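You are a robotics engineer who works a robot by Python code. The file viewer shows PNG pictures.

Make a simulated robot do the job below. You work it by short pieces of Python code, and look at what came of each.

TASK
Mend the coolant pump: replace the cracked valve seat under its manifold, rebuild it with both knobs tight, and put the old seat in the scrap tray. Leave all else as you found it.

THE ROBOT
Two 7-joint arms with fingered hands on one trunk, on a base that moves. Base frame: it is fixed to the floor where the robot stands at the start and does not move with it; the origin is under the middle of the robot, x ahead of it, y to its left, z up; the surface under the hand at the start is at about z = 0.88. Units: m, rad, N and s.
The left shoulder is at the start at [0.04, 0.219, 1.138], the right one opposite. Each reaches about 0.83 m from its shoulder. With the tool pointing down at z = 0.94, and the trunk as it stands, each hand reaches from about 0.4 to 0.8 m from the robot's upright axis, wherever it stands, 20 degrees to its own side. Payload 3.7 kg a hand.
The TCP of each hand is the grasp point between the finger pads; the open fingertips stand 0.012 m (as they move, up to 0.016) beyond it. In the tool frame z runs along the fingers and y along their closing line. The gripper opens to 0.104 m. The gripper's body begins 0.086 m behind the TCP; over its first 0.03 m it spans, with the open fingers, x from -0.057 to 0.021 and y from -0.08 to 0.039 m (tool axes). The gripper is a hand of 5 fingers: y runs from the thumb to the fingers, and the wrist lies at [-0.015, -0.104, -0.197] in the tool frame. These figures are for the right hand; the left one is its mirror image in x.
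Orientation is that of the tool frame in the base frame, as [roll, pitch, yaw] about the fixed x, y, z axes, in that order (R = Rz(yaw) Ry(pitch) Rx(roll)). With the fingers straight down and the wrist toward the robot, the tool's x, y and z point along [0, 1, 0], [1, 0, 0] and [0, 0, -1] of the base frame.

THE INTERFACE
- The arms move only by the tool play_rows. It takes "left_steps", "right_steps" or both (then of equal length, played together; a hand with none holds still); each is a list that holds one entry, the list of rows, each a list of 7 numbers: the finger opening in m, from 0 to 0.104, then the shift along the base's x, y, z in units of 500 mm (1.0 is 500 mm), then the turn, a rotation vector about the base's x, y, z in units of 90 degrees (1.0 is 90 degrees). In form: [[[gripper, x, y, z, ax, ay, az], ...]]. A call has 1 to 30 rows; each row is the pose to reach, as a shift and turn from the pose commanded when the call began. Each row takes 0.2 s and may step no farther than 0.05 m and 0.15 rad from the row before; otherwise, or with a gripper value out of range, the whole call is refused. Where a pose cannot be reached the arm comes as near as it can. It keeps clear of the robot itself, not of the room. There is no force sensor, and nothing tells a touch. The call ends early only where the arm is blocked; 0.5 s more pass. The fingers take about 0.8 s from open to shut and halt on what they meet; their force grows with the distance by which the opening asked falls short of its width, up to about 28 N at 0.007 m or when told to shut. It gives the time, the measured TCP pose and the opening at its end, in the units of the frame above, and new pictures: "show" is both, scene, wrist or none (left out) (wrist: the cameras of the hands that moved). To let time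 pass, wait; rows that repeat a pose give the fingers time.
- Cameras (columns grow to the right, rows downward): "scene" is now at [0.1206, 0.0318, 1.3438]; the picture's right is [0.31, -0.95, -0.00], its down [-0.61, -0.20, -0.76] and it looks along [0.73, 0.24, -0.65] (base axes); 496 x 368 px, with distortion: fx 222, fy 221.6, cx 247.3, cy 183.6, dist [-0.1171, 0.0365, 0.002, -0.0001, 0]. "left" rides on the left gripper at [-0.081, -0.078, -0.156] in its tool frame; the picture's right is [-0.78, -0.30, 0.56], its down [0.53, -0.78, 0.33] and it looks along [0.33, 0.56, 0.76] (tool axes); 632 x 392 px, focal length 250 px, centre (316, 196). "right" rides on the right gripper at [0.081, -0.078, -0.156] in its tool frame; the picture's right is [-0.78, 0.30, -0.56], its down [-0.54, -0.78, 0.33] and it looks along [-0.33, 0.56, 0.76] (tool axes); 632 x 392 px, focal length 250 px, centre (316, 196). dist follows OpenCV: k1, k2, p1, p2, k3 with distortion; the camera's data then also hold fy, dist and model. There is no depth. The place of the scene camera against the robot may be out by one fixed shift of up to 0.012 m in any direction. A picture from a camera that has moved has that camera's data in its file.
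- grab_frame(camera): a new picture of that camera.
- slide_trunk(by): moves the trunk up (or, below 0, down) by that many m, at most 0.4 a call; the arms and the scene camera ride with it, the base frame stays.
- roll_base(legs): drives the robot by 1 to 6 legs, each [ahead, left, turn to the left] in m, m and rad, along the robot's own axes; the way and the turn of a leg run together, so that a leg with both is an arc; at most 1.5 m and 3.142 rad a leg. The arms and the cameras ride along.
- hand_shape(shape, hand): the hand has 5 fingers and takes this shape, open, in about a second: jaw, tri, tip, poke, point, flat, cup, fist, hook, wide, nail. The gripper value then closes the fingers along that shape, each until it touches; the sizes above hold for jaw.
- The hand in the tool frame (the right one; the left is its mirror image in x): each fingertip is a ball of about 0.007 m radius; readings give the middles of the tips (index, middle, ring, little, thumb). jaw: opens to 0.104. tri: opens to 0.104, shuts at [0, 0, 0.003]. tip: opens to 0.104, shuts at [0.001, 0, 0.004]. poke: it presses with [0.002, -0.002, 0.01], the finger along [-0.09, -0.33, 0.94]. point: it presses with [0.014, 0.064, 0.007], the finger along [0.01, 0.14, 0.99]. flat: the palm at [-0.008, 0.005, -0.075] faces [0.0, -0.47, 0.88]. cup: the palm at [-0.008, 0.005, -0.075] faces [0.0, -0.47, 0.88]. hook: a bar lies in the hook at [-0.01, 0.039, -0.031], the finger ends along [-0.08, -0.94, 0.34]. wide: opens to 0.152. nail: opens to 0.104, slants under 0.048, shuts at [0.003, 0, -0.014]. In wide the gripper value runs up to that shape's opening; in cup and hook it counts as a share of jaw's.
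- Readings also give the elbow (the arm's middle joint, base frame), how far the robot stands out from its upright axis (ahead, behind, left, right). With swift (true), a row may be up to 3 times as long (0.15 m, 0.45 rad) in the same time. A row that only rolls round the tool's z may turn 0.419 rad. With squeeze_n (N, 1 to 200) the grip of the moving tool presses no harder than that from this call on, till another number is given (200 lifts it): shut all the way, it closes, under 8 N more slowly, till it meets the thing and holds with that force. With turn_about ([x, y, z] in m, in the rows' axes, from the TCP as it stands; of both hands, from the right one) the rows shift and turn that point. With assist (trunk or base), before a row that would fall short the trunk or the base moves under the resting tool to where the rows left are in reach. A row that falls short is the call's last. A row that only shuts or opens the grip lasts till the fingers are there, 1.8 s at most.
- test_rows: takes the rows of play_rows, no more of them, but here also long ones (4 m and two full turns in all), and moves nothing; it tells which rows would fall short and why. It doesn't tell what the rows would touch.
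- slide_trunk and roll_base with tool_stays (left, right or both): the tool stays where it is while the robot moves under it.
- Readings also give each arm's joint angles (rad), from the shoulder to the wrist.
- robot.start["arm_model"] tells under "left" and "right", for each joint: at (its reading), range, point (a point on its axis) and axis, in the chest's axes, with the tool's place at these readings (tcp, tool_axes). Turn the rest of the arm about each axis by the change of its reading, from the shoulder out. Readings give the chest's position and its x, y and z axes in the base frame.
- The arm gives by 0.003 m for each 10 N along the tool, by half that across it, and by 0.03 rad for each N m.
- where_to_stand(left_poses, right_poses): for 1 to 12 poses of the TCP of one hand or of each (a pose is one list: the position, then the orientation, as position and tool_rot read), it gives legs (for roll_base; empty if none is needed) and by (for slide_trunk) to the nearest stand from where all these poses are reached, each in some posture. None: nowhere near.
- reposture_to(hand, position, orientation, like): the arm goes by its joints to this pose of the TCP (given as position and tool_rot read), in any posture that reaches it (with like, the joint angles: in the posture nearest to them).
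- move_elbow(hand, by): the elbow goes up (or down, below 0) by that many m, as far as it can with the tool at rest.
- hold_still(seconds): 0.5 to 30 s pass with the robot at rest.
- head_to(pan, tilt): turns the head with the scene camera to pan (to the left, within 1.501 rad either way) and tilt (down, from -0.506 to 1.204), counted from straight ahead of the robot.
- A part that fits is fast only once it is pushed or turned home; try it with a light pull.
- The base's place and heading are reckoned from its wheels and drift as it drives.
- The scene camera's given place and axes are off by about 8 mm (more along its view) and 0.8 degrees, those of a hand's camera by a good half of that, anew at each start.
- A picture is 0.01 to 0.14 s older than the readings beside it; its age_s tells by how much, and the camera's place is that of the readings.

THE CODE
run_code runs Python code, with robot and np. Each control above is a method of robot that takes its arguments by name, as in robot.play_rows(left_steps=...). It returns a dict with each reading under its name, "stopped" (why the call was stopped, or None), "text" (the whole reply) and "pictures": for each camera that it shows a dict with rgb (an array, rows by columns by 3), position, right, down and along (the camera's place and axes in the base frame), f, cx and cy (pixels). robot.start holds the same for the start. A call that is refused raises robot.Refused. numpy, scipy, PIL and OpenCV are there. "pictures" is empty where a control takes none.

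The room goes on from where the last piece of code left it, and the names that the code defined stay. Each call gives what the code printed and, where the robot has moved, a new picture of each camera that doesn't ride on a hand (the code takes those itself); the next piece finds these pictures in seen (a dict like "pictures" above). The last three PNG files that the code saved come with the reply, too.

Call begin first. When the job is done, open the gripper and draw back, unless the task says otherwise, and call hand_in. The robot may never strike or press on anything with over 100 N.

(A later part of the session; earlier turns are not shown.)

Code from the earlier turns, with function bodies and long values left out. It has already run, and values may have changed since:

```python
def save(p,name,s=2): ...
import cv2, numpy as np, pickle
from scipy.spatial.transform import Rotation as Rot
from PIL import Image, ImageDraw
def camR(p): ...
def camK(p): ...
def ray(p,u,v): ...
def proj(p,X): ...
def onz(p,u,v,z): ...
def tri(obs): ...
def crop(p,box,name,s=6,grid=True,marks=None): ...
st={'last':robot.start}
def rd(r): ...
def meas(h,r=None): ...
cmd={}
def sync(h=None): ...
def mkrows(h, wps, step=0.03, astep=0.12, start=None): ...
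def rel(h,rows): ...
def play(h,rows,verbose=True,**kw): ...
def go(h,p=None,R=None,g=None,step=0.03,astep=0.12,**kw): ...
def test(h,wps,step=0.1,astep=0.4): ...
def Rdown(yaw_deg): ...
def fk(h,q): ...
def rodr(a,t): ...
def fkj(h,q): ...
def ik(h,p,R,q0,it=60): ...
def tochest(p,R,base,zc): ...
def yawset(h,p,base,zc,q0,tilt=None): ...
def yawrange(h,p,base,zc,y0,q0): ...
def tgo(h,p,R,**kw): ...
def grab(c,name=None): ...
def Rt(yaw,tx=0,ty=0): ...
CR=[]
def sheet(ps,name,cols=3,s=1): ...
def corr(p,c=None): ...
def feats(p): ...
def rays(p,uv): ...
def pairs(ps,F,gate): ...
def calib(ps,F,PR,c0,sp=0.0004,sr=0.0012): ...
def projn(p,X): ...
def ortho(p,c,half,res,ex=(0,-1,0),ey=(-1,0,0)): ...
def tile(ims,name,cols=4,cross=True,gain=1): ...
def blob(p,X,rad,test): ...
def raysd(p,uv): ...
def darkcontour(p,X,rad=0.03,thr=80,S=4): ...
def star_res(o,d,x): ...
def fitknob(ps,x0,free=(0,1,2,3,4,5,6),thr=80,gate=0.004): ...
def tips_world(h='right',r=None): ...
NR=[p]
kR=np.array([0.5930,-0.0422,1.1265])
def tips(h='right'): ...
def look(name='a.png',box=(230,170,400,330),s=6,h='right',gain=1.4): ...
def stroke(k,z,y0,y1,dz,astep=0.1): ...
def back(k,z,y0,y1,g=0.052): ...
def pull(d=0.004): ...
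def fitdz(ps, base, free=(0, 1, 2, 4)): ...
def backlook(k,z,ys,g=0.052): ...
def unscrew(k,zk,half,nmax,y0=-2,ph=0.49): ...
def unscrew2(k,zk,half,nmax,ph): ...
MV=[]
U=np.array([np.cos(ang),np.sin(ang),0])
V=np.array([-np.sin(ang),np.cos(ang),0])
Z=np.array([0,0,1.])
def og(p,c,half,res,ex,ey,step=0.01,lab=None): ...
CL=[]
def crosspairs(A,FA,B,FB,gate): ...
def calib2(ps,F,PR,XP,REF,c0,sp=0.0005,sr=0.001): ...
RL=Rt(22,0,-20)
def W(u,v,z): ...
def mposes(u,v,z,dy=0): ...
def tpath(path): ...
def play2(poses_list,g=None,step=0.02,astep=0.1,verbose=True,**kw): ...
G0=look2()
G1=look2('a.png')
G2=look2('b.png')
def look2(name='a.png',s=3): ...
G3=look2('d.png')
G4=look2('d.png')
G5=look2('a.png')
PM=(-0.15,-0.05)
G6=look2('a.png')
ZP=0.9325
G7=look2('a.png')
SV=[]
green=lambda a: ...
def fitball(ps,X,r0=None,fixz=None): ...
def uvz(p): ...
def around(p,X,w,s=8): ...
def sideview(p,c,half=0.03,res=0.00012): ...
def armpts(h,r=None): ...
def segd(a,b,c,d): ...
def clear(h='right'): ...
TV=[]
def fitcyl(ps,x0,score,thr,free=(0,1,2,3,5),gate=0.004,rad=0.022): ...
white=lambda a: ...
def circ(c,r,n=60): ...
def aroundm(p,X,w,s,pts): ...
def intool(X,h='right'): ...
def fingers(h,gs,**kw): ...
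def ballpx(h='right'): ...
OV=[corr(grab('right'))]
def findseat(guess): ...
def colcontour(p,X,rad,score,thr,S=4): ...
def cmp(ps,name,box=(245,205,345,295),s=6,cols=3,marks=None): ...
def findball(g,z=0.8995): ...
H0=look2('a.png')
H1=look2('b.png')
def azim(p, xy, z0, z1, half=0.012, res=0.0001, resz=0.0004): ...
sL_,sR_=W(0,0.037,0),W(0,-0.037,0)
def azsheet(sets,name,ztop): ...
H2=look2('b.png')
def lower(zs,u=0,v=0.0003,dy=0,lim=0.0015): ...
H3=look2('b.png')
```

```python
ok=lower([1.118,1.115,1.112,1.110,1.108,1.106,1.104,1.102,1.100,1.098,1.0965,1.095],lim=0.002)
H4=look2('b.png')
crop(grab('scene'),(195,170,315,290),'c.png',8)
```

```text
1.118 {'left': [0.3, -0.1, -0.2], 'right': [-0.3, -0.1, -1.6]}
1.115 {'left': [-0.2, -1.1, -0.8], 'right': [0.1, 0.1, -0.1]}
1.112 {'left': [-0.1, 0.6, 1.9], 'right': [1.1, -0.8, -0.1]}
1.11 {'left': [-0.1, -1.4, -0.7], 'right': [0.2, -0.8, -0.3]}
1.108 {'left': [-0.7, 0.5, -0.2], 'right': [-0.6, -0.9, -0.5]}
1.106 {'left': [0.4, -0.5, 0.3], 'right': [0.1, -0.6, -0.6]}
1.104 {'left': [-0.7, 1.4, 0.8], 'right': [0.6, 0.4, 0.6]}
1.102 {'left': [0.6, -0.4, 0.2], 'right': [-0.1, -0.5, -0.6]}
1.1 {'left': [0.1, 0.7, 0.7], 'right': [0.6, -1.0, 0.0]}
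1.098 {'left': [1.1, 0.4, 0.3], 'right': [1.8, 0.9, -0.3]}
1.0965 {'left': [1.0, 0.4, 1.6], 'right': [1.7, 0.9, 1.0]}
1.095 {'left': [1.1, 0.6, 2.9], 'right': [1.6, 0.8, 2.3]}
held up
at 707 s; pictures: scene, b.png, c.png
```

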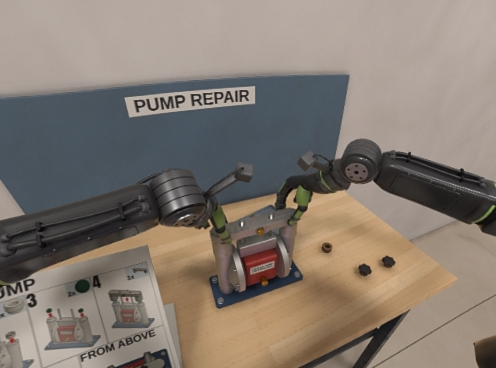

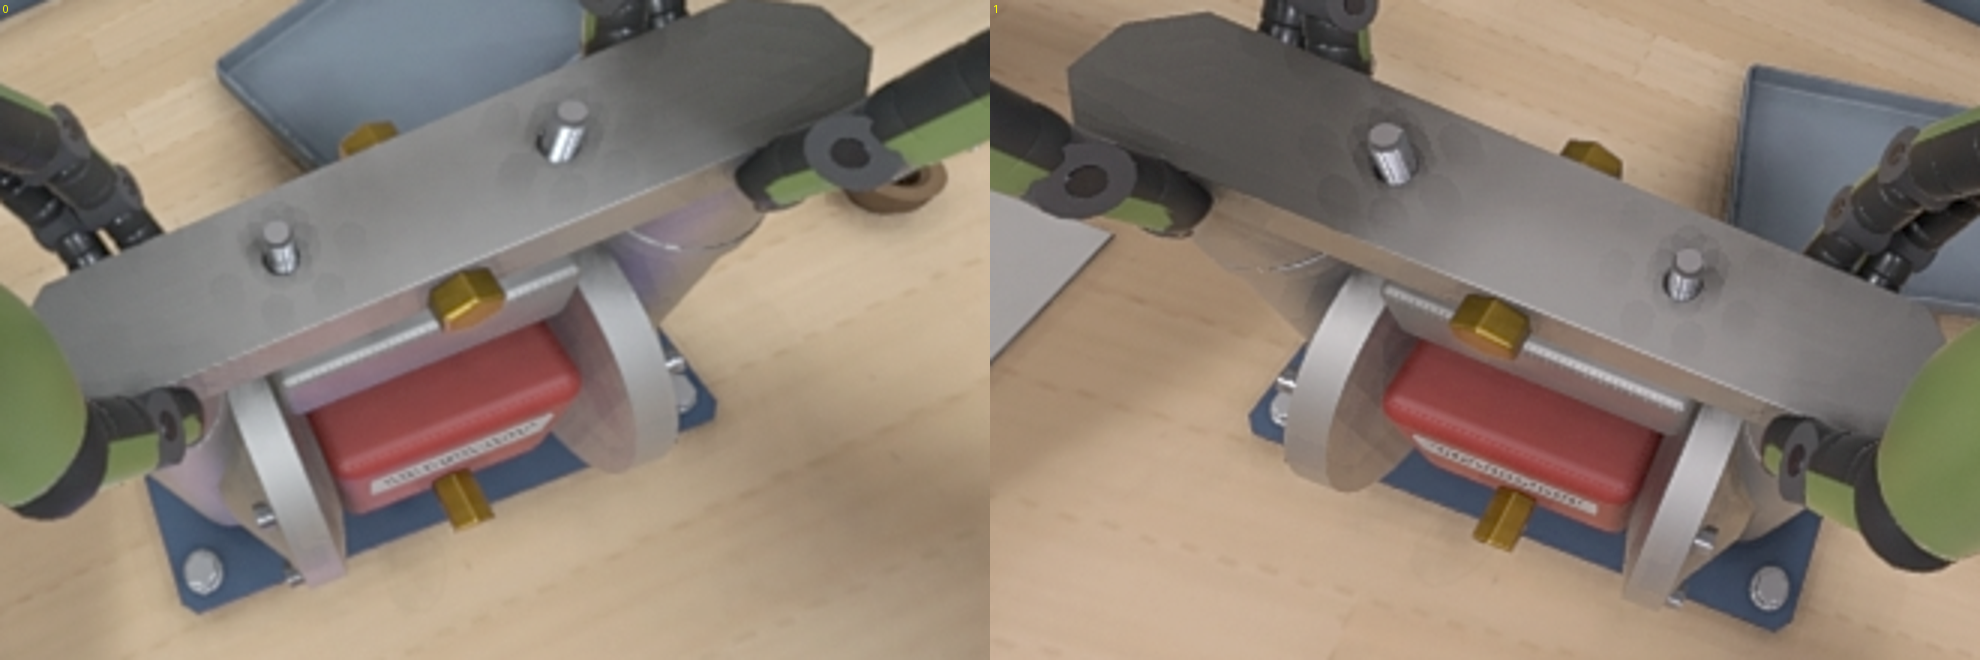

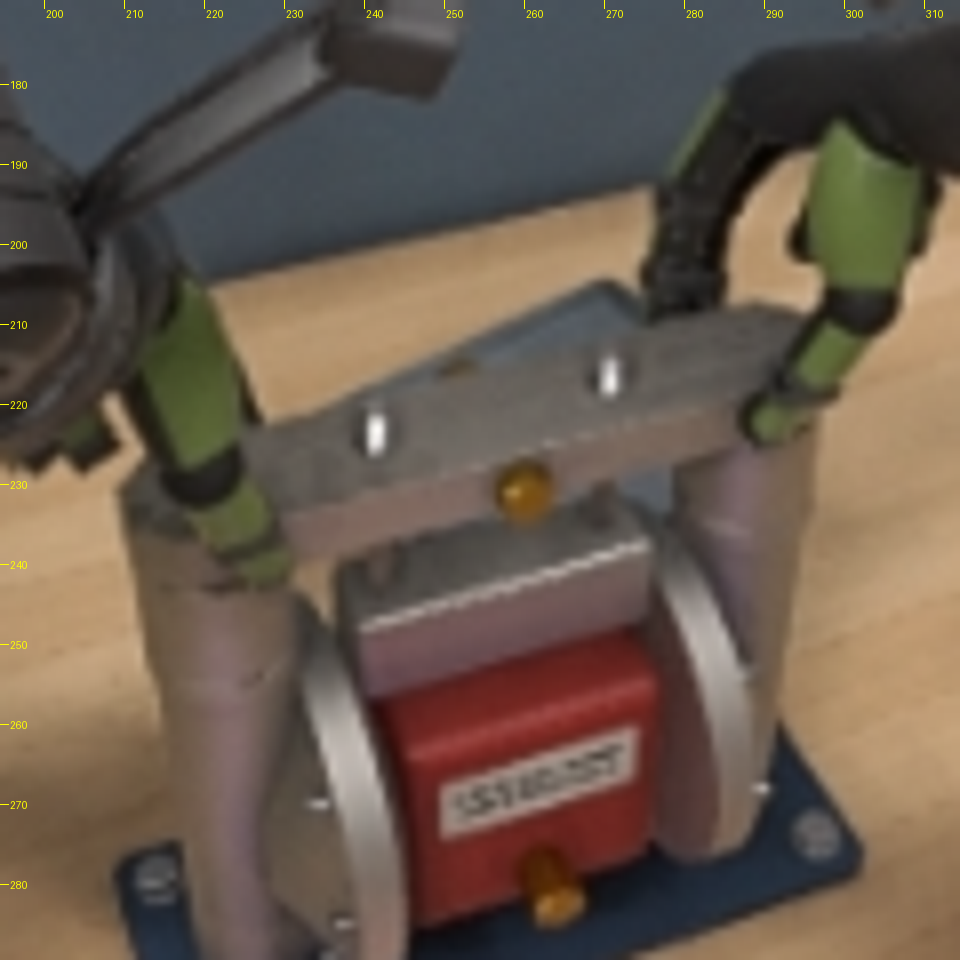

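```python
play2([mposes(0,0.0003,1.0978)],step=0.002,verbose=False)
play2([dict(mposes(0,0.0003,1.0978),g=g) for g in (0.028,0.036,0.044,0.052,0.062)])
H5=look2('b.png')
play2([mposes(0,0,1.17)],step=0.012)
go('right',[0.62,-0.28,1.17],Rt(22),g=0.052)
go('left',W(0.0,0.17,1.25),RL)
def campose(h,p,R):
    # predicted calibrated camera for a tool pose
    q=corr(grab(h)); P0,R0_=meas(h); Rc=R0_.inv().as_matrix()@camR(q); tc=R0_.inv().apply(q['position']-P0)
    q=dict(q); q['position']=np.array(p)+R.apply(tc); q['right'],q['down'],q['along']=(R.as_matrix()@Rc).T; return q
for p,R in [(W(0.04,0.17,1.24),Rt(-20,-40,0)),(W(0.05,0.14,1.23),Rt(-35,-40,0)),(W(0.06,0.15,1.23),Rt(-35,-45,-15)),(W(0.07,0.16,1.22),Rt(-45,-45,0))]:
    q=campose('left',p,R); print(uvz(q['position']),projn(q,W(0,-0.037,1.118)),projn(q,W(0,0.037,1.118)),uvz(p+R.apply([0.015,-0.104,-0.197])),test('left',[(p,R,None)])[:60].split('\n')[0])
```

```text
left uvz [-0.0009  0.0794  1.0981] err [-0.9  1.1  0.3] rot [0. 3. 2.] gap 0.0635 [[-8.0, 38.0, 4.5], [9.4, 38.5, 3.7], [-0.2, -39.8, 3.2]]
right uvz [ 0.0014 -0.0778  1.0968] err [ 1.4 -0.1 -1. ] rot [-1.  0. -3.] gap 0.0608 [[8.7, 37.5, 3.3], [-8.5, 38.5, 4.1], [0.1, -40.0, 2.3]]
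left uvz [0.0006 0.0791 1.1696] err [ 0.6  1.1 -0.4] rot [0. 3. 2.] gap 0.0637 [[-8.0, 38.0, 4.5], [9.4, 38.5, 3.7], [-0.2, -39.8, 3.2]]
right uvz [-0.0006 -0.0778  1.1701] err [-0.6  0.2  0.1] rot [-1.  0. -3.] gap 0.0615 [[8.7, 37.5, 3.3], [-8.5, 38.5, 4.1], [0.1, -40.0, 2.3]]
right pos [ 0.6218 -0.2796  1.1702] err mm [1.8 0.4 0.2] rot err [ 0.0039  0.0011 -0.0038] gap 0.0511 t 713.6
left pos [0.5159 0.1489 1.2498] err mm [ 0.713  -0.6496 -0.2   ] rot err [0.0001 0.0027 0.0043] gap 0.0637 t 715.2
[-0.1439  0.2191  1.3106] [532.5961 183.5473] [504.7063 232.8605] [-0.1033  0.3191  1.3241] every row is in reach
[-0.1149  0.2351  1.3006] [482.7318 193.2753] [471.3019 239.0676] [-0.0499  0.3211  1.3141] every row is in reach
[-0.0934  0.2591  1.3061] [487.5942 234.9231] [470.8014 274.3472] [-0.0296  0.3456  1.2896] every row is in reach
[-0.0781  0.2873  1.2756] [477.5107 186.6589] [476.5735 221.0724] [0.0006 0.3617 1.2858] every row is in reach
at 715 s; pictures: scene, b.png
```

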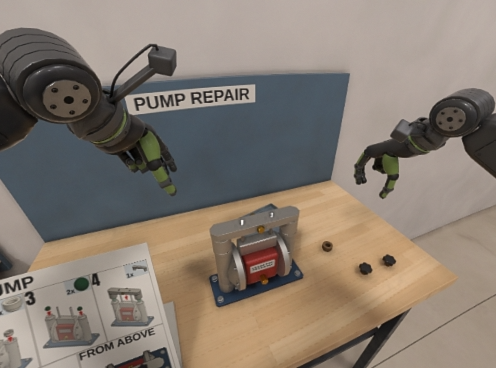

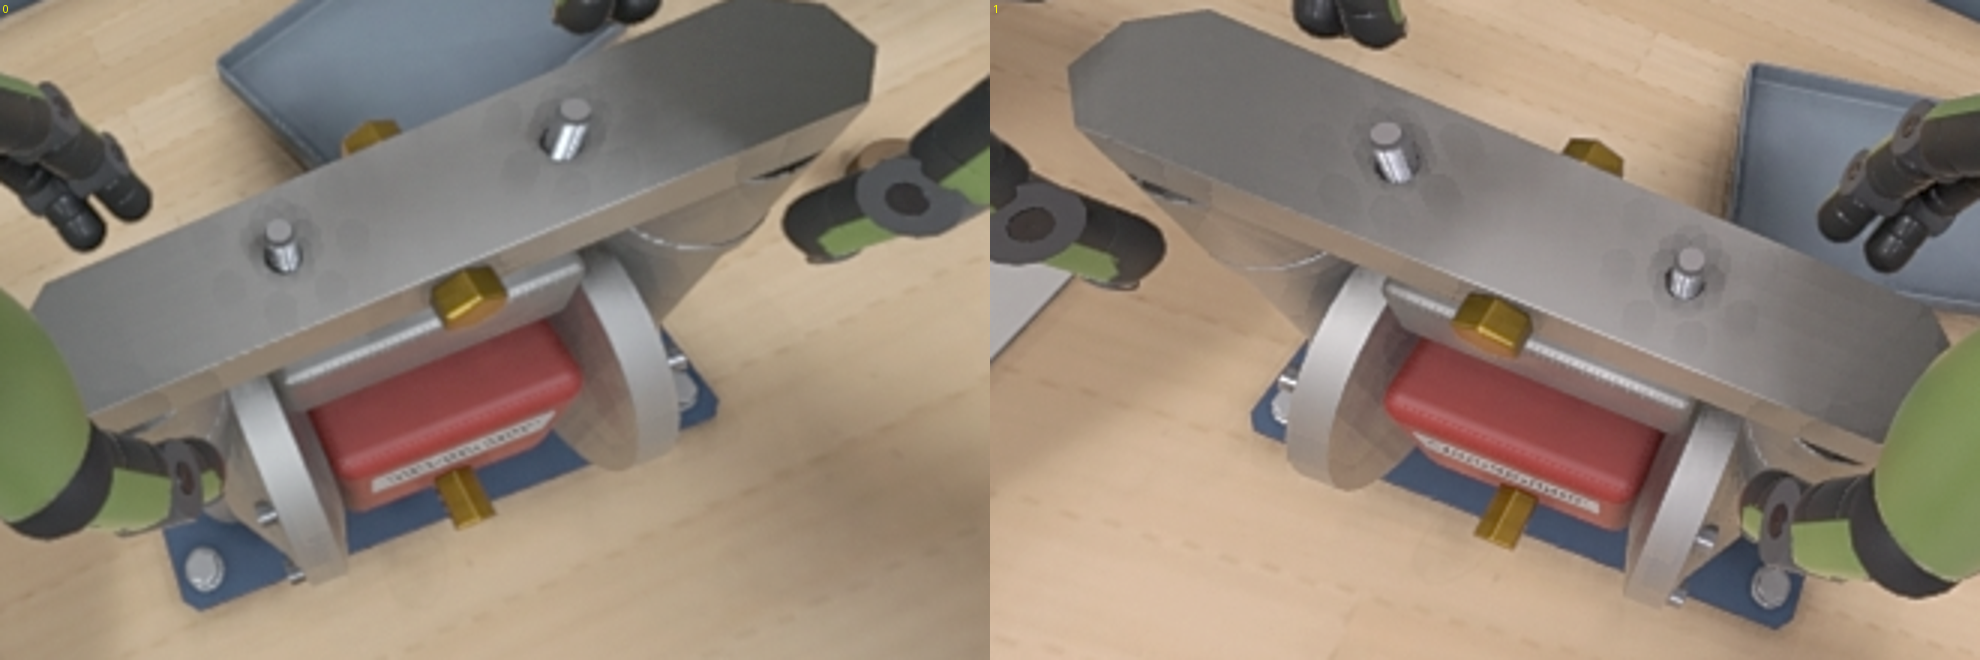

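```python
go('left',W(0.07,0.17,1.22),Rt(-45,-45,0),g=0.03); print(uvz(st['last']['left_elbow']))
pl=corr(grab('left')); save(pl,'b.png',2)
def findknob(g,ph,ps=None):
    p=corr(grab('right')); x,e=fitdz([p],[g[0],g[1],0.907,0,np.radians(ph),0.017,0.0018],(0,1,4)); print('knob',x[:2],round(np.degrees(x[4]),1),e,intool([x[0],x[1],0.907])); return x,p
k1=np.array([0.5977,-0.3295,0])
go('right',k1+Z*1.02,Rt(22.6),step=0.03); xa,_=findknob(k1,52.6)
go('right',k1+Z*0.95,step=0.02); xb,_=findknob(k1,52.6)
look('a.png',(180,140,400,340),5)
```

```text
left pos [0.5807 0.1759 1.2191] err mm [ 0.5985  0.1568 -0.9   ] rot err [ 0.002   0.0006 -0.0024] gap 0.0287 t 717.9
[-0.2126  0.5445  1.1691]
right pos [ 0.598  -0.3295  1.0188] err mm [ 0.3  0.  -1.2] rot err [ 0.0007  0.0009 -0.0042] gap 0.0511 t 719.5
knob [ 0.5984 -0.3314] 46.8 0.85 [ -1.9934  -0.3064 111.7983]
right pos [ 0.5973 -0.33    0.9489] err mm [-0.4 -0.5 -1.1] rot err [ 0.0007  0.0009 -0.0052] gap 0.0511 t 720.9
knob [ 0.5959 -0.3298] 52.5 0.38 [ 0.6742 -1.188  41.9014]
at 721 s; pictures: scene, b.png, a.png
```

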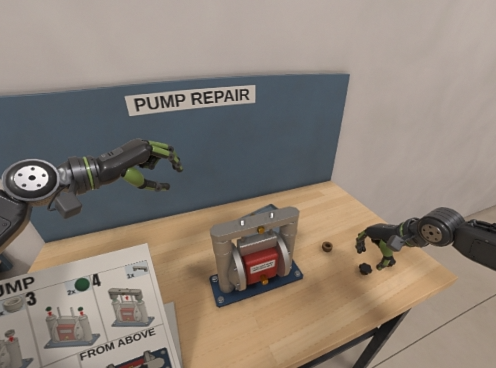

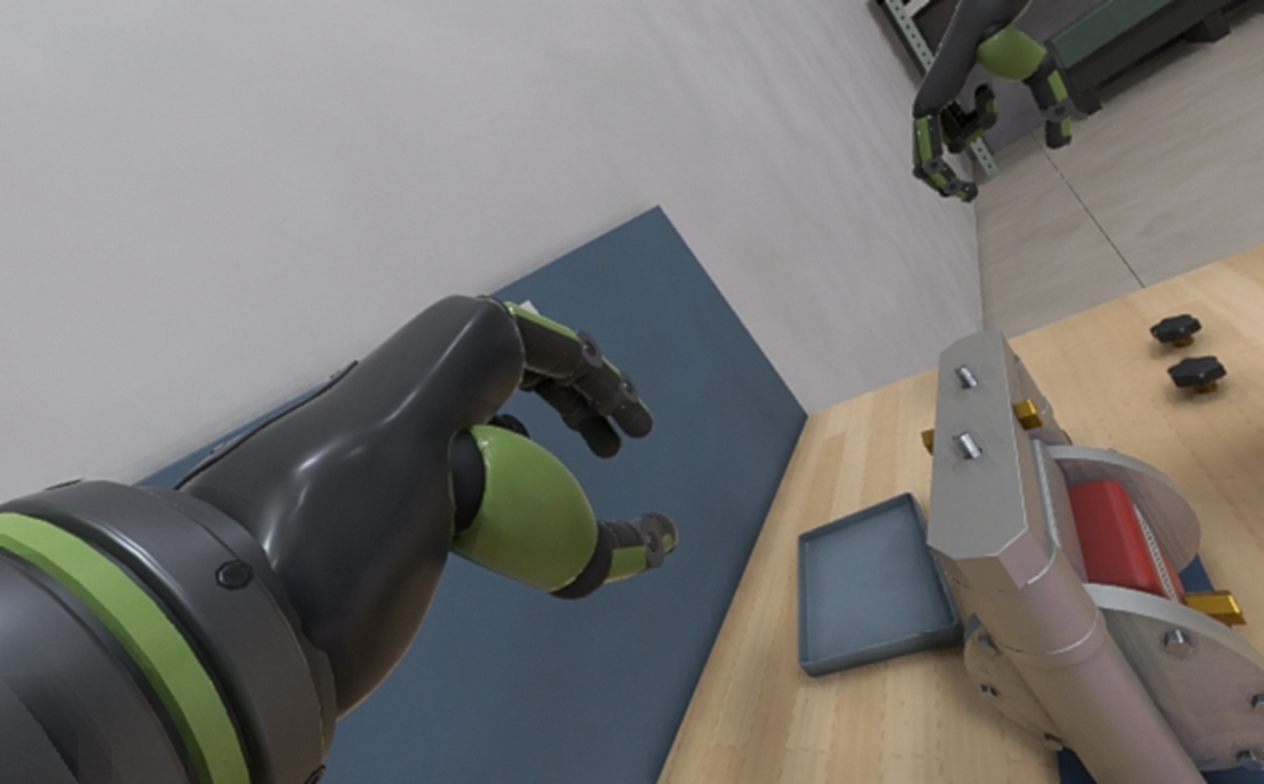

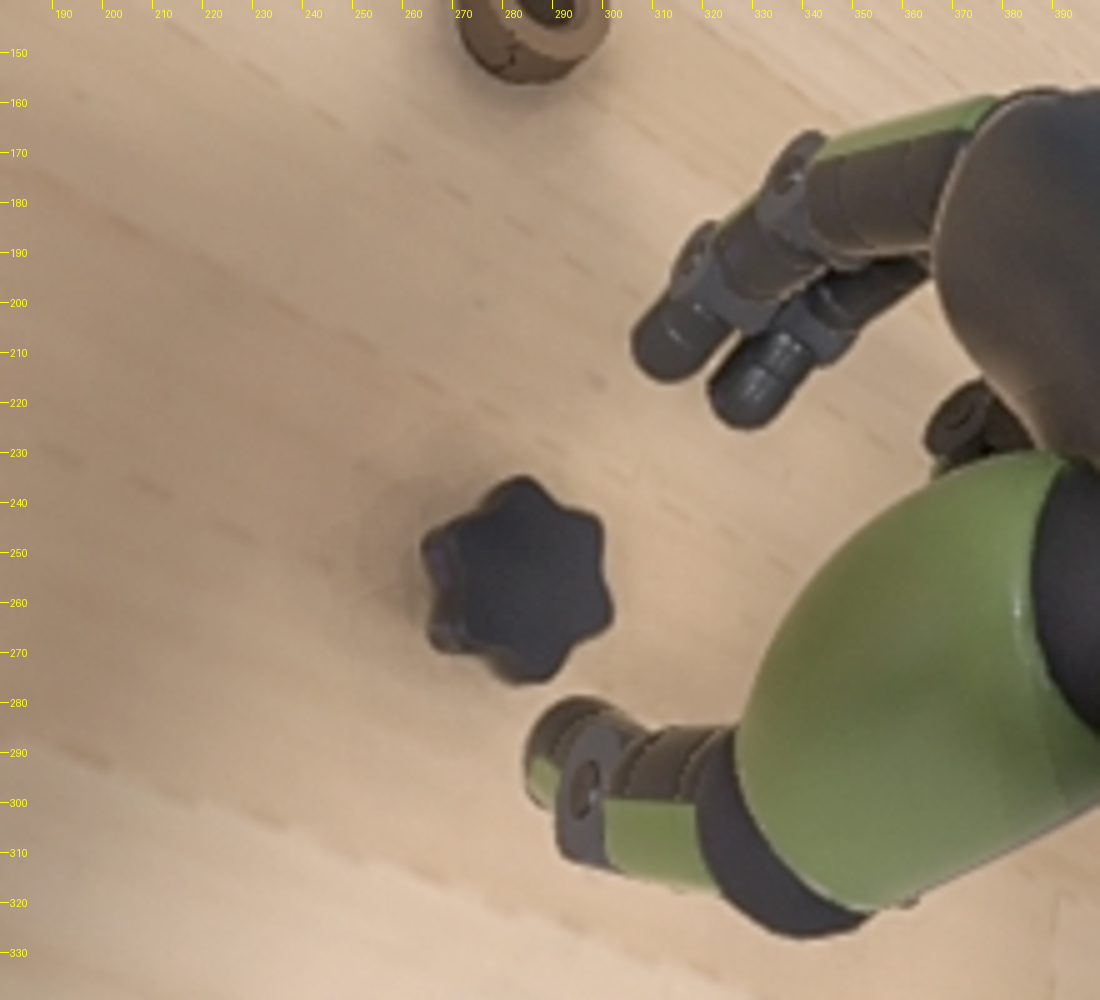

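```python
def mount(ps,h):
    ts=[];Rs=[]
    for p in ps:
        P0,R0_=meas(h,p['rd']); ts.append(R0_.inv().apply(p['position']-P0)); Rs.append(R0_.inv().as_matrix()@camR(p))
    return np.mean(ts,0),Rot.from_matrix(np.array(Rs)).mean().as_matrix(),np.std(ts,0)
MT={'right':mount([corr(p) for p in CR+NR]+MV+SV+TV+OV,'right'),'left':mount([corr(p) for p in CL]+[G[0] for G in (G0,G1,G2,G3,G4,G5,G6,G7,H0,H1,H2,H3,H4,H5)],'left')}
print(MT['right'][0],MT['right'][2],MT['left'][0],MT['left'][2])
def toolcam(p):
    t,R,_=MT[p['cam']]; F=Rdown(0).as_matrix(); q=dict(p); q['position']=F@t; q['right'],q['down'],q['along']=(F@R).T; return q
def knobF(p,ztop,ph=30):
    x,e=fitdz([toolcam(p)],[0,0,ztop,0,np.radians(ph),0.017,0.0018],(0,1,4)); return x,e
k1=np.array([0.5968,-0.3297,0])
go('right',k1+Z*0.9048,step=0.01)
p=grab('right'); x,e=knobF(p,0.907-meas('right')[0][2]); print('F (toolY,toolX)',x[:2]*1000,np.degrees(x[4]),e)
look('a.png')
```

```text
[ 0.0845 -0.0746 -0.1626] [0.0008 0.0009 0.001 ] [-0.0864 -0.0833 -0.1617] [0.0008 0.0007 0.0008]
right pos [ 0.5966 -0.3289  0.9034] err mm [-0.2  0.8 -1.4] rot err [ 0.0025  0.0017 -0.0052] gap 0.0511 t 722.3
F (toolY,toolX) [ 0.4413 -1.186 ] 30.491690284031957 0.49
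at 722 s; pictures: scene, a.png
```

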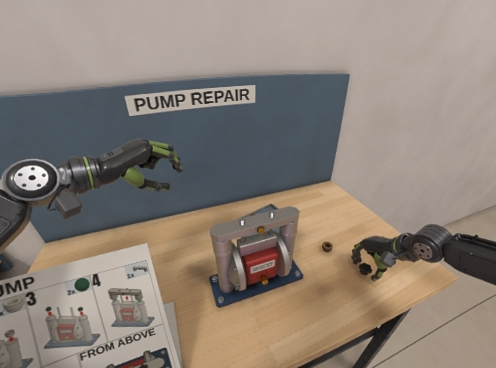

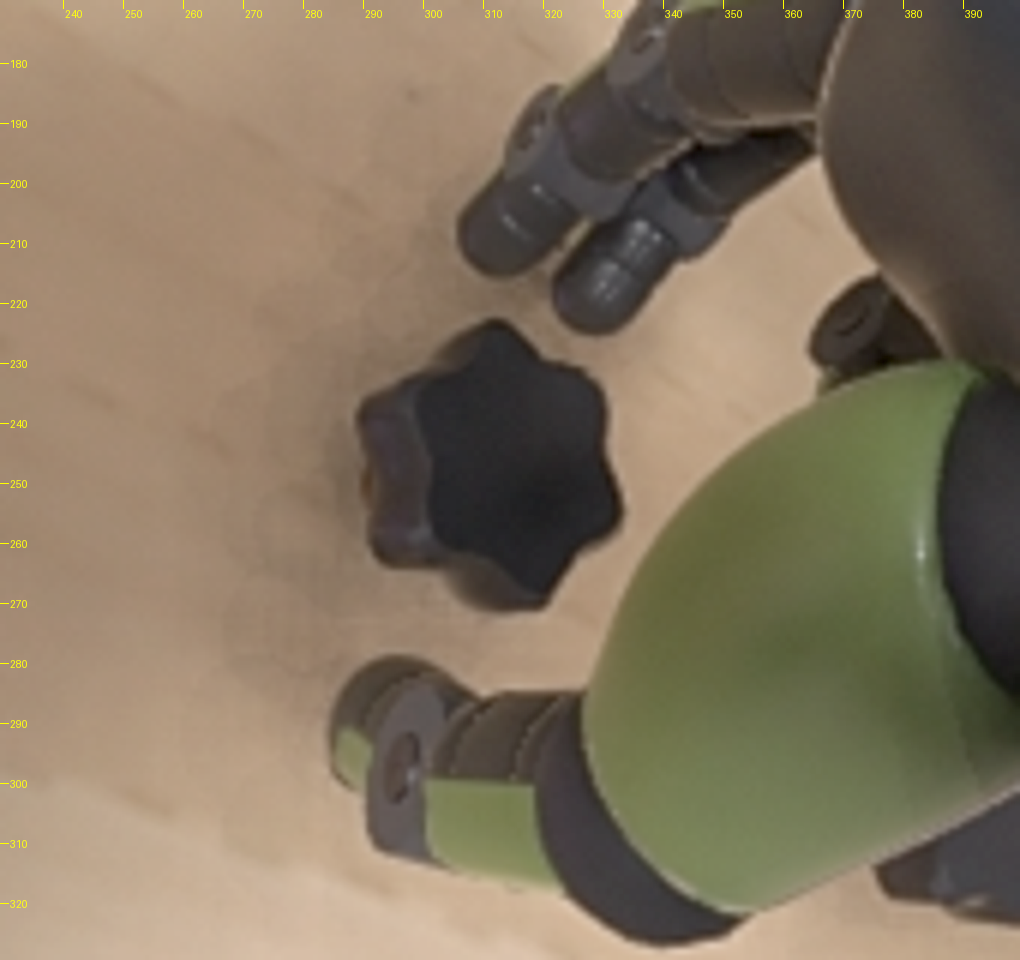

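```python
go('right',cmd['right'][0]+cmd['right'][1].apply([-0.001,0,0])+Z*0.0003)
pK0=grab('right')
fingers('right',(0.042,0.036),squeeze_n=12); fingers('right',(0.03,0.0)); print(tips())
pK1=grab('right')
go('right',cmd['right'][0]+Z*0.012,step=0.004)
go('right',cmd['right'][0]+Z*0.08,step=0.02); print(tips())
pK2=grab('right')
tile([np.array(crop(q,(270,205,350,290),None,8)) for q in (pK0,pK1,pK2)],'a.png',3,False,1.6)
for q in (pK0,pK1,pK2): x,e=knobF(q,0.0022); print(x[:2]*1000,np.degrees(x[4]),e)
```

```text
right pos [ 0.597  -0.3304  0.9038] err mm [-0.1843  0.2232 -1.3   ] rot err [-0.0001  0.0028 -0.0052] gap 0.0511 t 723.0
right pos [ 0.5971 -0.3302  0.9039] err mm [-0.0843  0.4232 -1.2   ] rot err [ 0.0007  0.0009 -0.0052] gap 0.0361 t 724.4
right pos [ 0.5971 -0.3302  0.9038] err mm [-0.0843  0.4232 -1.3   ] rot err [-0.0001  0.0028 -0.0052] gap 0.0301 t 725.5
[[8.0, 21.7, 4.0], [-8.5, 22.5, 3.2], [-0.3, -21.4, 2.2]]
right pos [ 0.5959 -0.3294  0.9164] err mm [-1.2843  1.2232 -0.7   ] rot err [ 0.0007  0.0009 -0.0052] gap 0.0296 t 726.6
right pos [ 0.5965 -0.3293  0.9966] err mm [-0.6843  1.3232 -0.5   ] rot err [-0.0001  0.0028 -0.0052] gap 0.0296 t 728.0
[[8.0, 21.7, 4.0], [-8.8, 21.6, 4.3], [-0.3, -21.4, 2.2]]
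[0.7198 0.2314] 30.637411912832704 0.37
[ 0.2588 -0.8453] 33.6969790540845 0.34
[-0.3086 -0.2599] 33.16454772783143 0.63
at 728 s; pictures: scene, a.png
```

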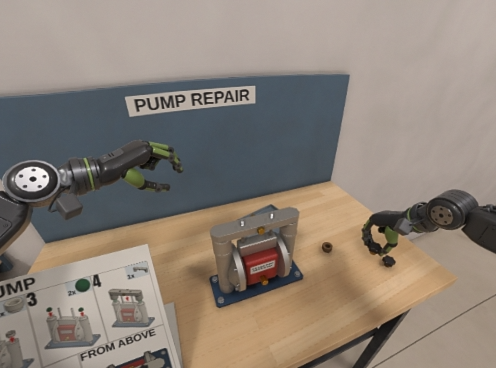

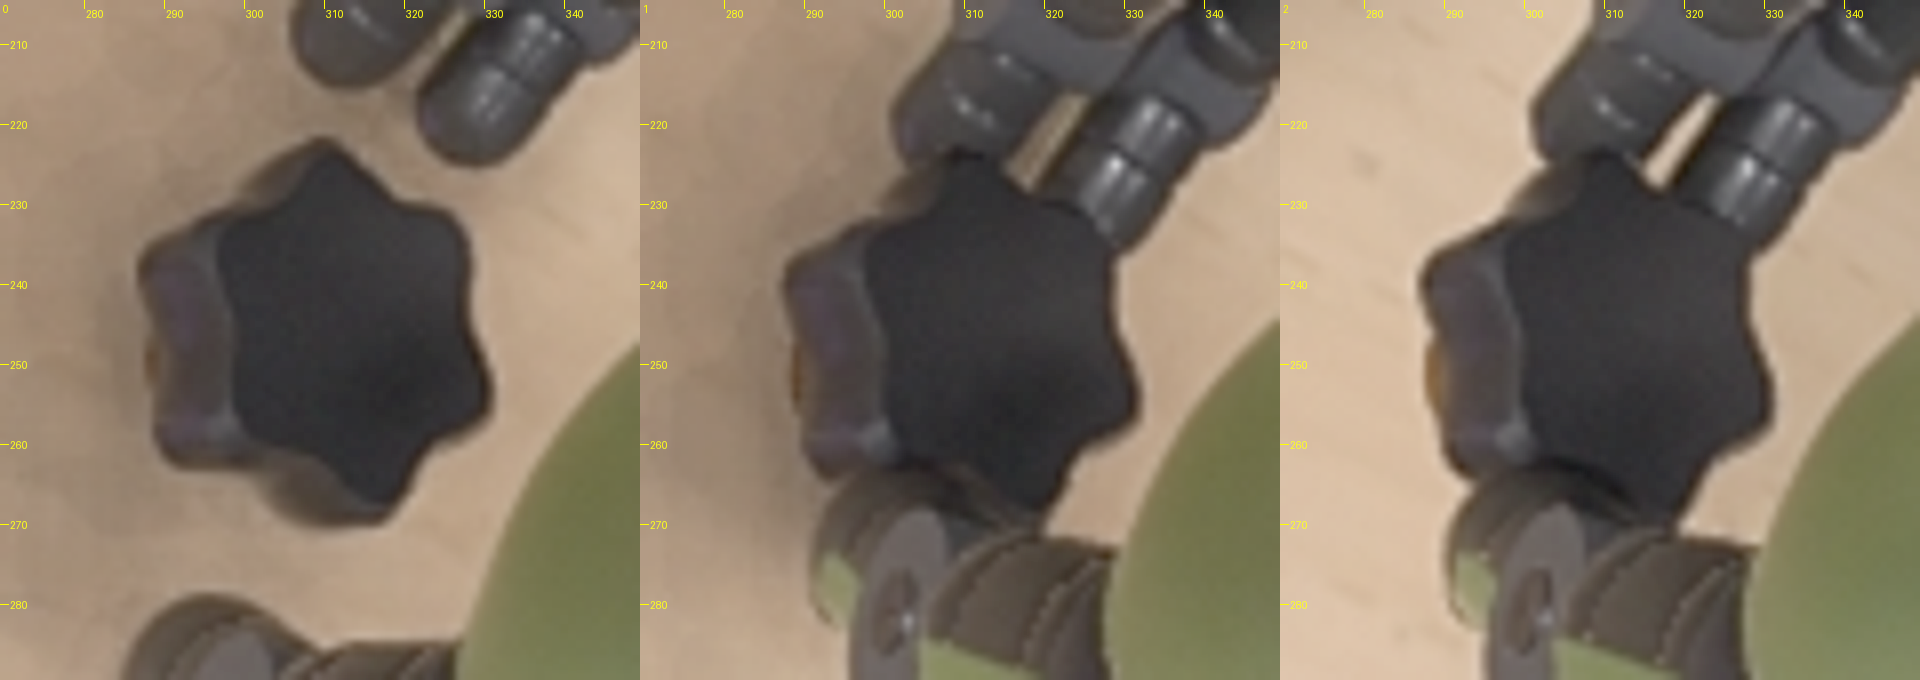

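```python
YI=100
play('right',mkrows('right',[([0.60,-0.30,1.19],Rt(40),None),([kR[0],kR[1],1.18],Rt(YI),None)],step=0.025))
go('right',[kR[0],kR[1],1.146],step=0.008)
def obs3(k,name='a.png'):
    pl=corr(grab('left')); ps=grab('scene'); pr=corr(grab('right'))
    c=np.array([k[0],k[1],1.122]); ims=[]
    for p in (pl,ps,pr):
        d=c-p['position'];dist=np.linalg.norm(d);d/=dist; ex=np.cross(d,Z);ex/=np.linalg.norm(ex); ey=np.cross(d,ex)
        a=ortho(p,c,0.033,0.0001,ex,ey); a=(255*(a/255.)**(1/1.5)).astype(np.uint8); t=Image.fromarray(a); dr=ImageDraw.Draw(t)
        for kk in (-9,-4,0,4,9):
            for y in range(0,a.shape[0],10): dr.point([330+kk*10,y],fill=(255,0,255) if kk==0 else (0,255,0))
        ims.append(np.array(t))
    tile(ims,name,3,False); return pl,ps,pr
o=obs3(kR)
x,e=knobF(o[2],0.0022); print(x[:2]*1000,np.degrees(x[4]),e)
```

```text
right pos [ 0.5917 -0.0423  1.1806] err mm [-0.9  0.   0.6] rot err [-0.0002 -0.0021 -0.0059] gap 0.0289 t 732.3
right pos [ 0.5924 -0.0429  1.1449] err mm [-0.2 -0.6 -1.1] rot err [ 0.0008 -0.0009 -0.0079] gap 0.029 t 733.7
[-0.3762 -0.5765] 33.903008475174445 0.46
at 734 s; pictures: scene, a.png
```

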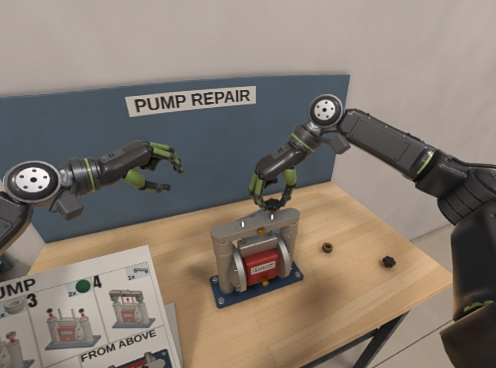

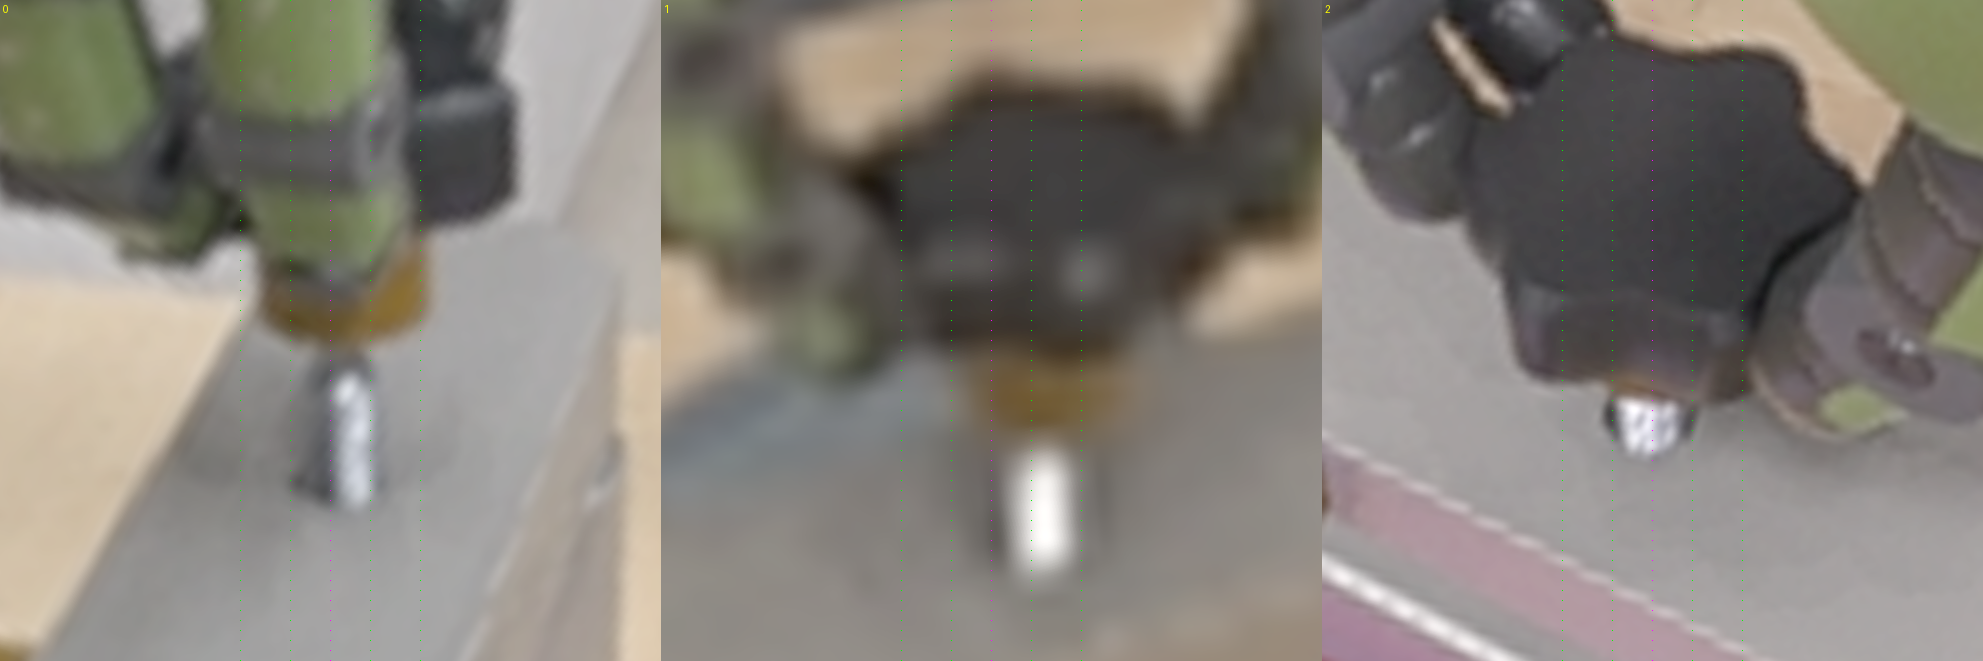

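```python
kk=kR[:2]+np.array([0.0002,0.0004])
def lower1(xy,zs,lim=0.0018):
    for z in zs:
        go('right',[xy[0],xy[1],z],step=0.0015,verbose=False); e=meas('right')[0]-cmd['right'][0]; print(round(z,4),(e*1000).round(1),tips())
        if e[2]>lim: print('held up at',meas('right')[0][2]); return False
    return True
lower1(kk,[1.143,1.141,1.139,1.137,1.135,1.133,1.1315,1.130])
o=obs3(kR)
```

```text
1.143 [ 0.2 -0.1  0.3] [[9.4, 19.4, 3.9], [-7.6, 21.0, 2.3], [-0.3, -21.4, 2.2]]
1.141 [ 0.6 -1.5 -2.1] [[9.4, 19.4, 3.9], [-7.6, 21.0, 2.3], [-0.3, -21.4, 2.2]]
1.139 [-1.6  0.7 -0.9] [[9.4, 19.4, 3.9], [-7.6, 21.0, 2.3], [-0.3, -21.4, 2.2]]
1.137 [-0.2 -0.4  0.5] [[8.8, 21.2, 4.1], [-7.6, 21.0, 2.3], [0.9, -20.4, 3.1]]
1.135 [-0.2  1.  -1.1] [[9.1, 20.4, 3.7], [-7.6, 21.0, 2.3], [1.3, -21.1, 1.7]]
1.133 [ 0.2  0.3 -1.3] [[9.1, 20.4, 3.7], [-7.6, 21.0, 2.3], [1.3, -22.6, 3.4]]
1.1315 [0.1 0.4 0. ] [[9.1, 20.4, 3.7], [-7.6, 21.0, 2.3], [1.3, -22.6, 3.4]]
1.13 [0.2 0.5 1.2] [[9.1, 20.4, 3.7], [-9.8, 21.2, 3.6], [1.3, -22.6, 3.4]]
at 739 s; pictures: scene, a.png
```

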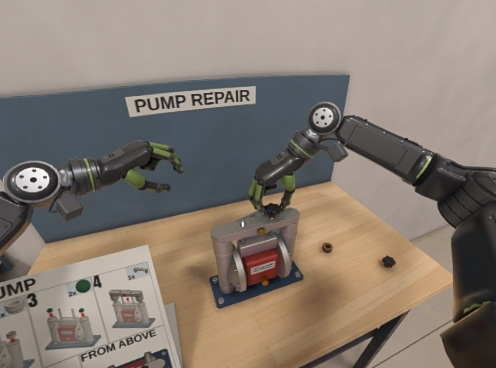

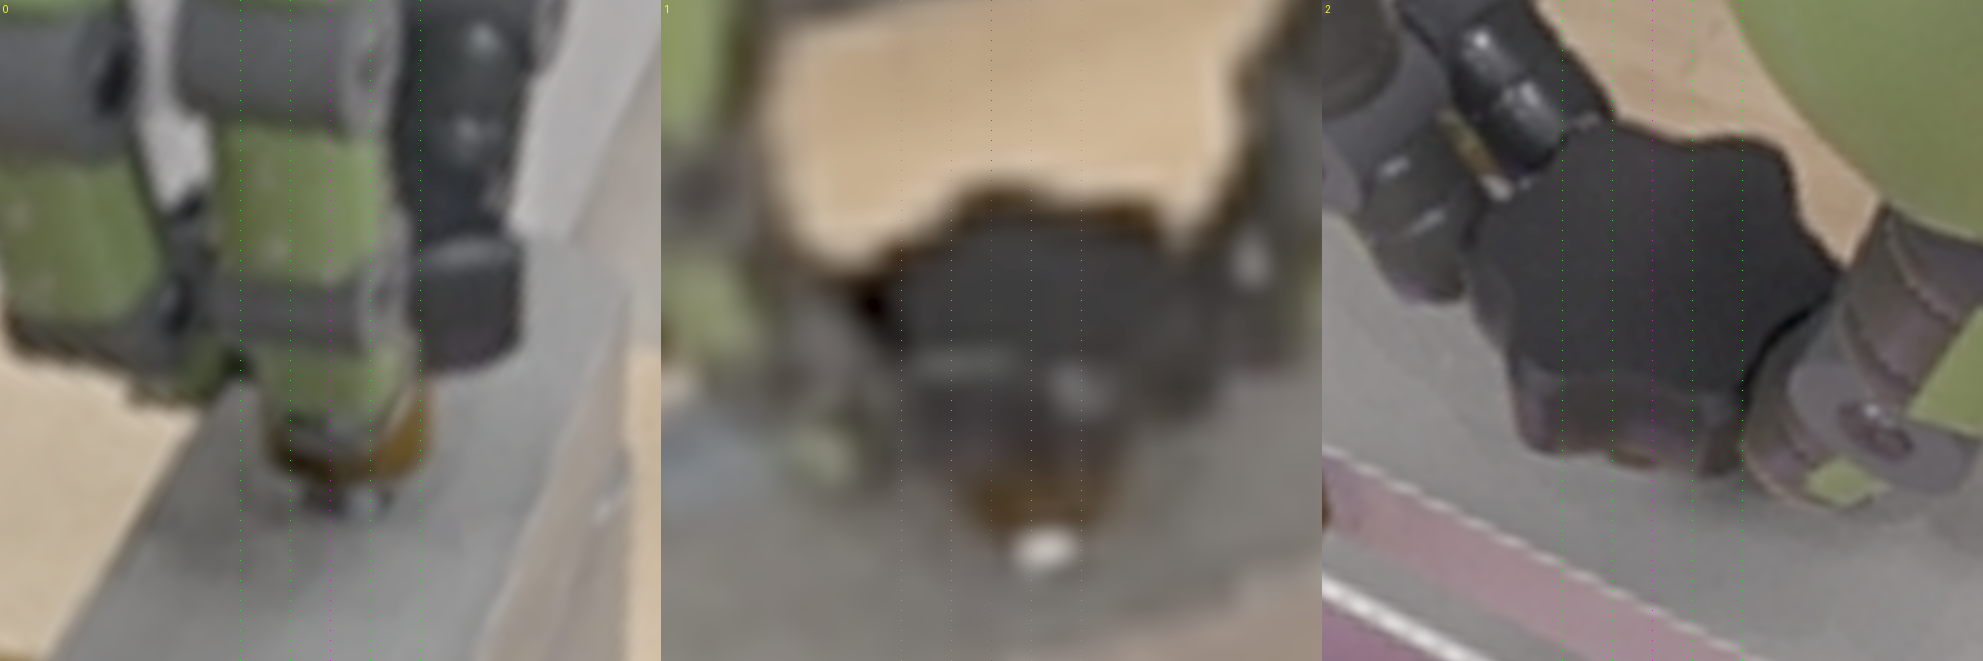

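```python
def turn(xy,z0,z1,y0,y1,astep=0.1,verbose=True):
    n=int(np.ceil(abs(y1-y0)/60)); wps=[([xy[0],xy[1],z0+(z1-z0)*i/n],Rdown(y0+(y1-y0)*i/n),None) for i in range(1,n+1)]
    return play('right',mkrows('right',wps,astep=astep),verbose=verbose)
turn(kk,1.130,1.1295,100,-20,astep=0.08); print(tips())
o=obs3(kR,'a.png')
go('right',[kk[0],kk[1],1.1308],verbose=False)
p0,a,b=pull(0.003)
o2=obs3(kR,'b.png')
```

```text
right pos [ 0.5935 -0.0422  1.1302] err mm [ 0.7 -0.3  0.7] rot err [-0.0003 -0.0037  0.0013] gap 0.0287 t 744.8
[[8.7, 21.4, 4.3], [-8.9, 21.6, 3.3], [1.3, -21.3, 2.3]]
   pull 3.0 followed mm 0.6 tips [[9.1, 19.7, 4.2], [-8.2, 22.1, 2.7], [0.7, -21.3, 2.7]]
at 746 s; pictures: scene, a.png, b.png
```

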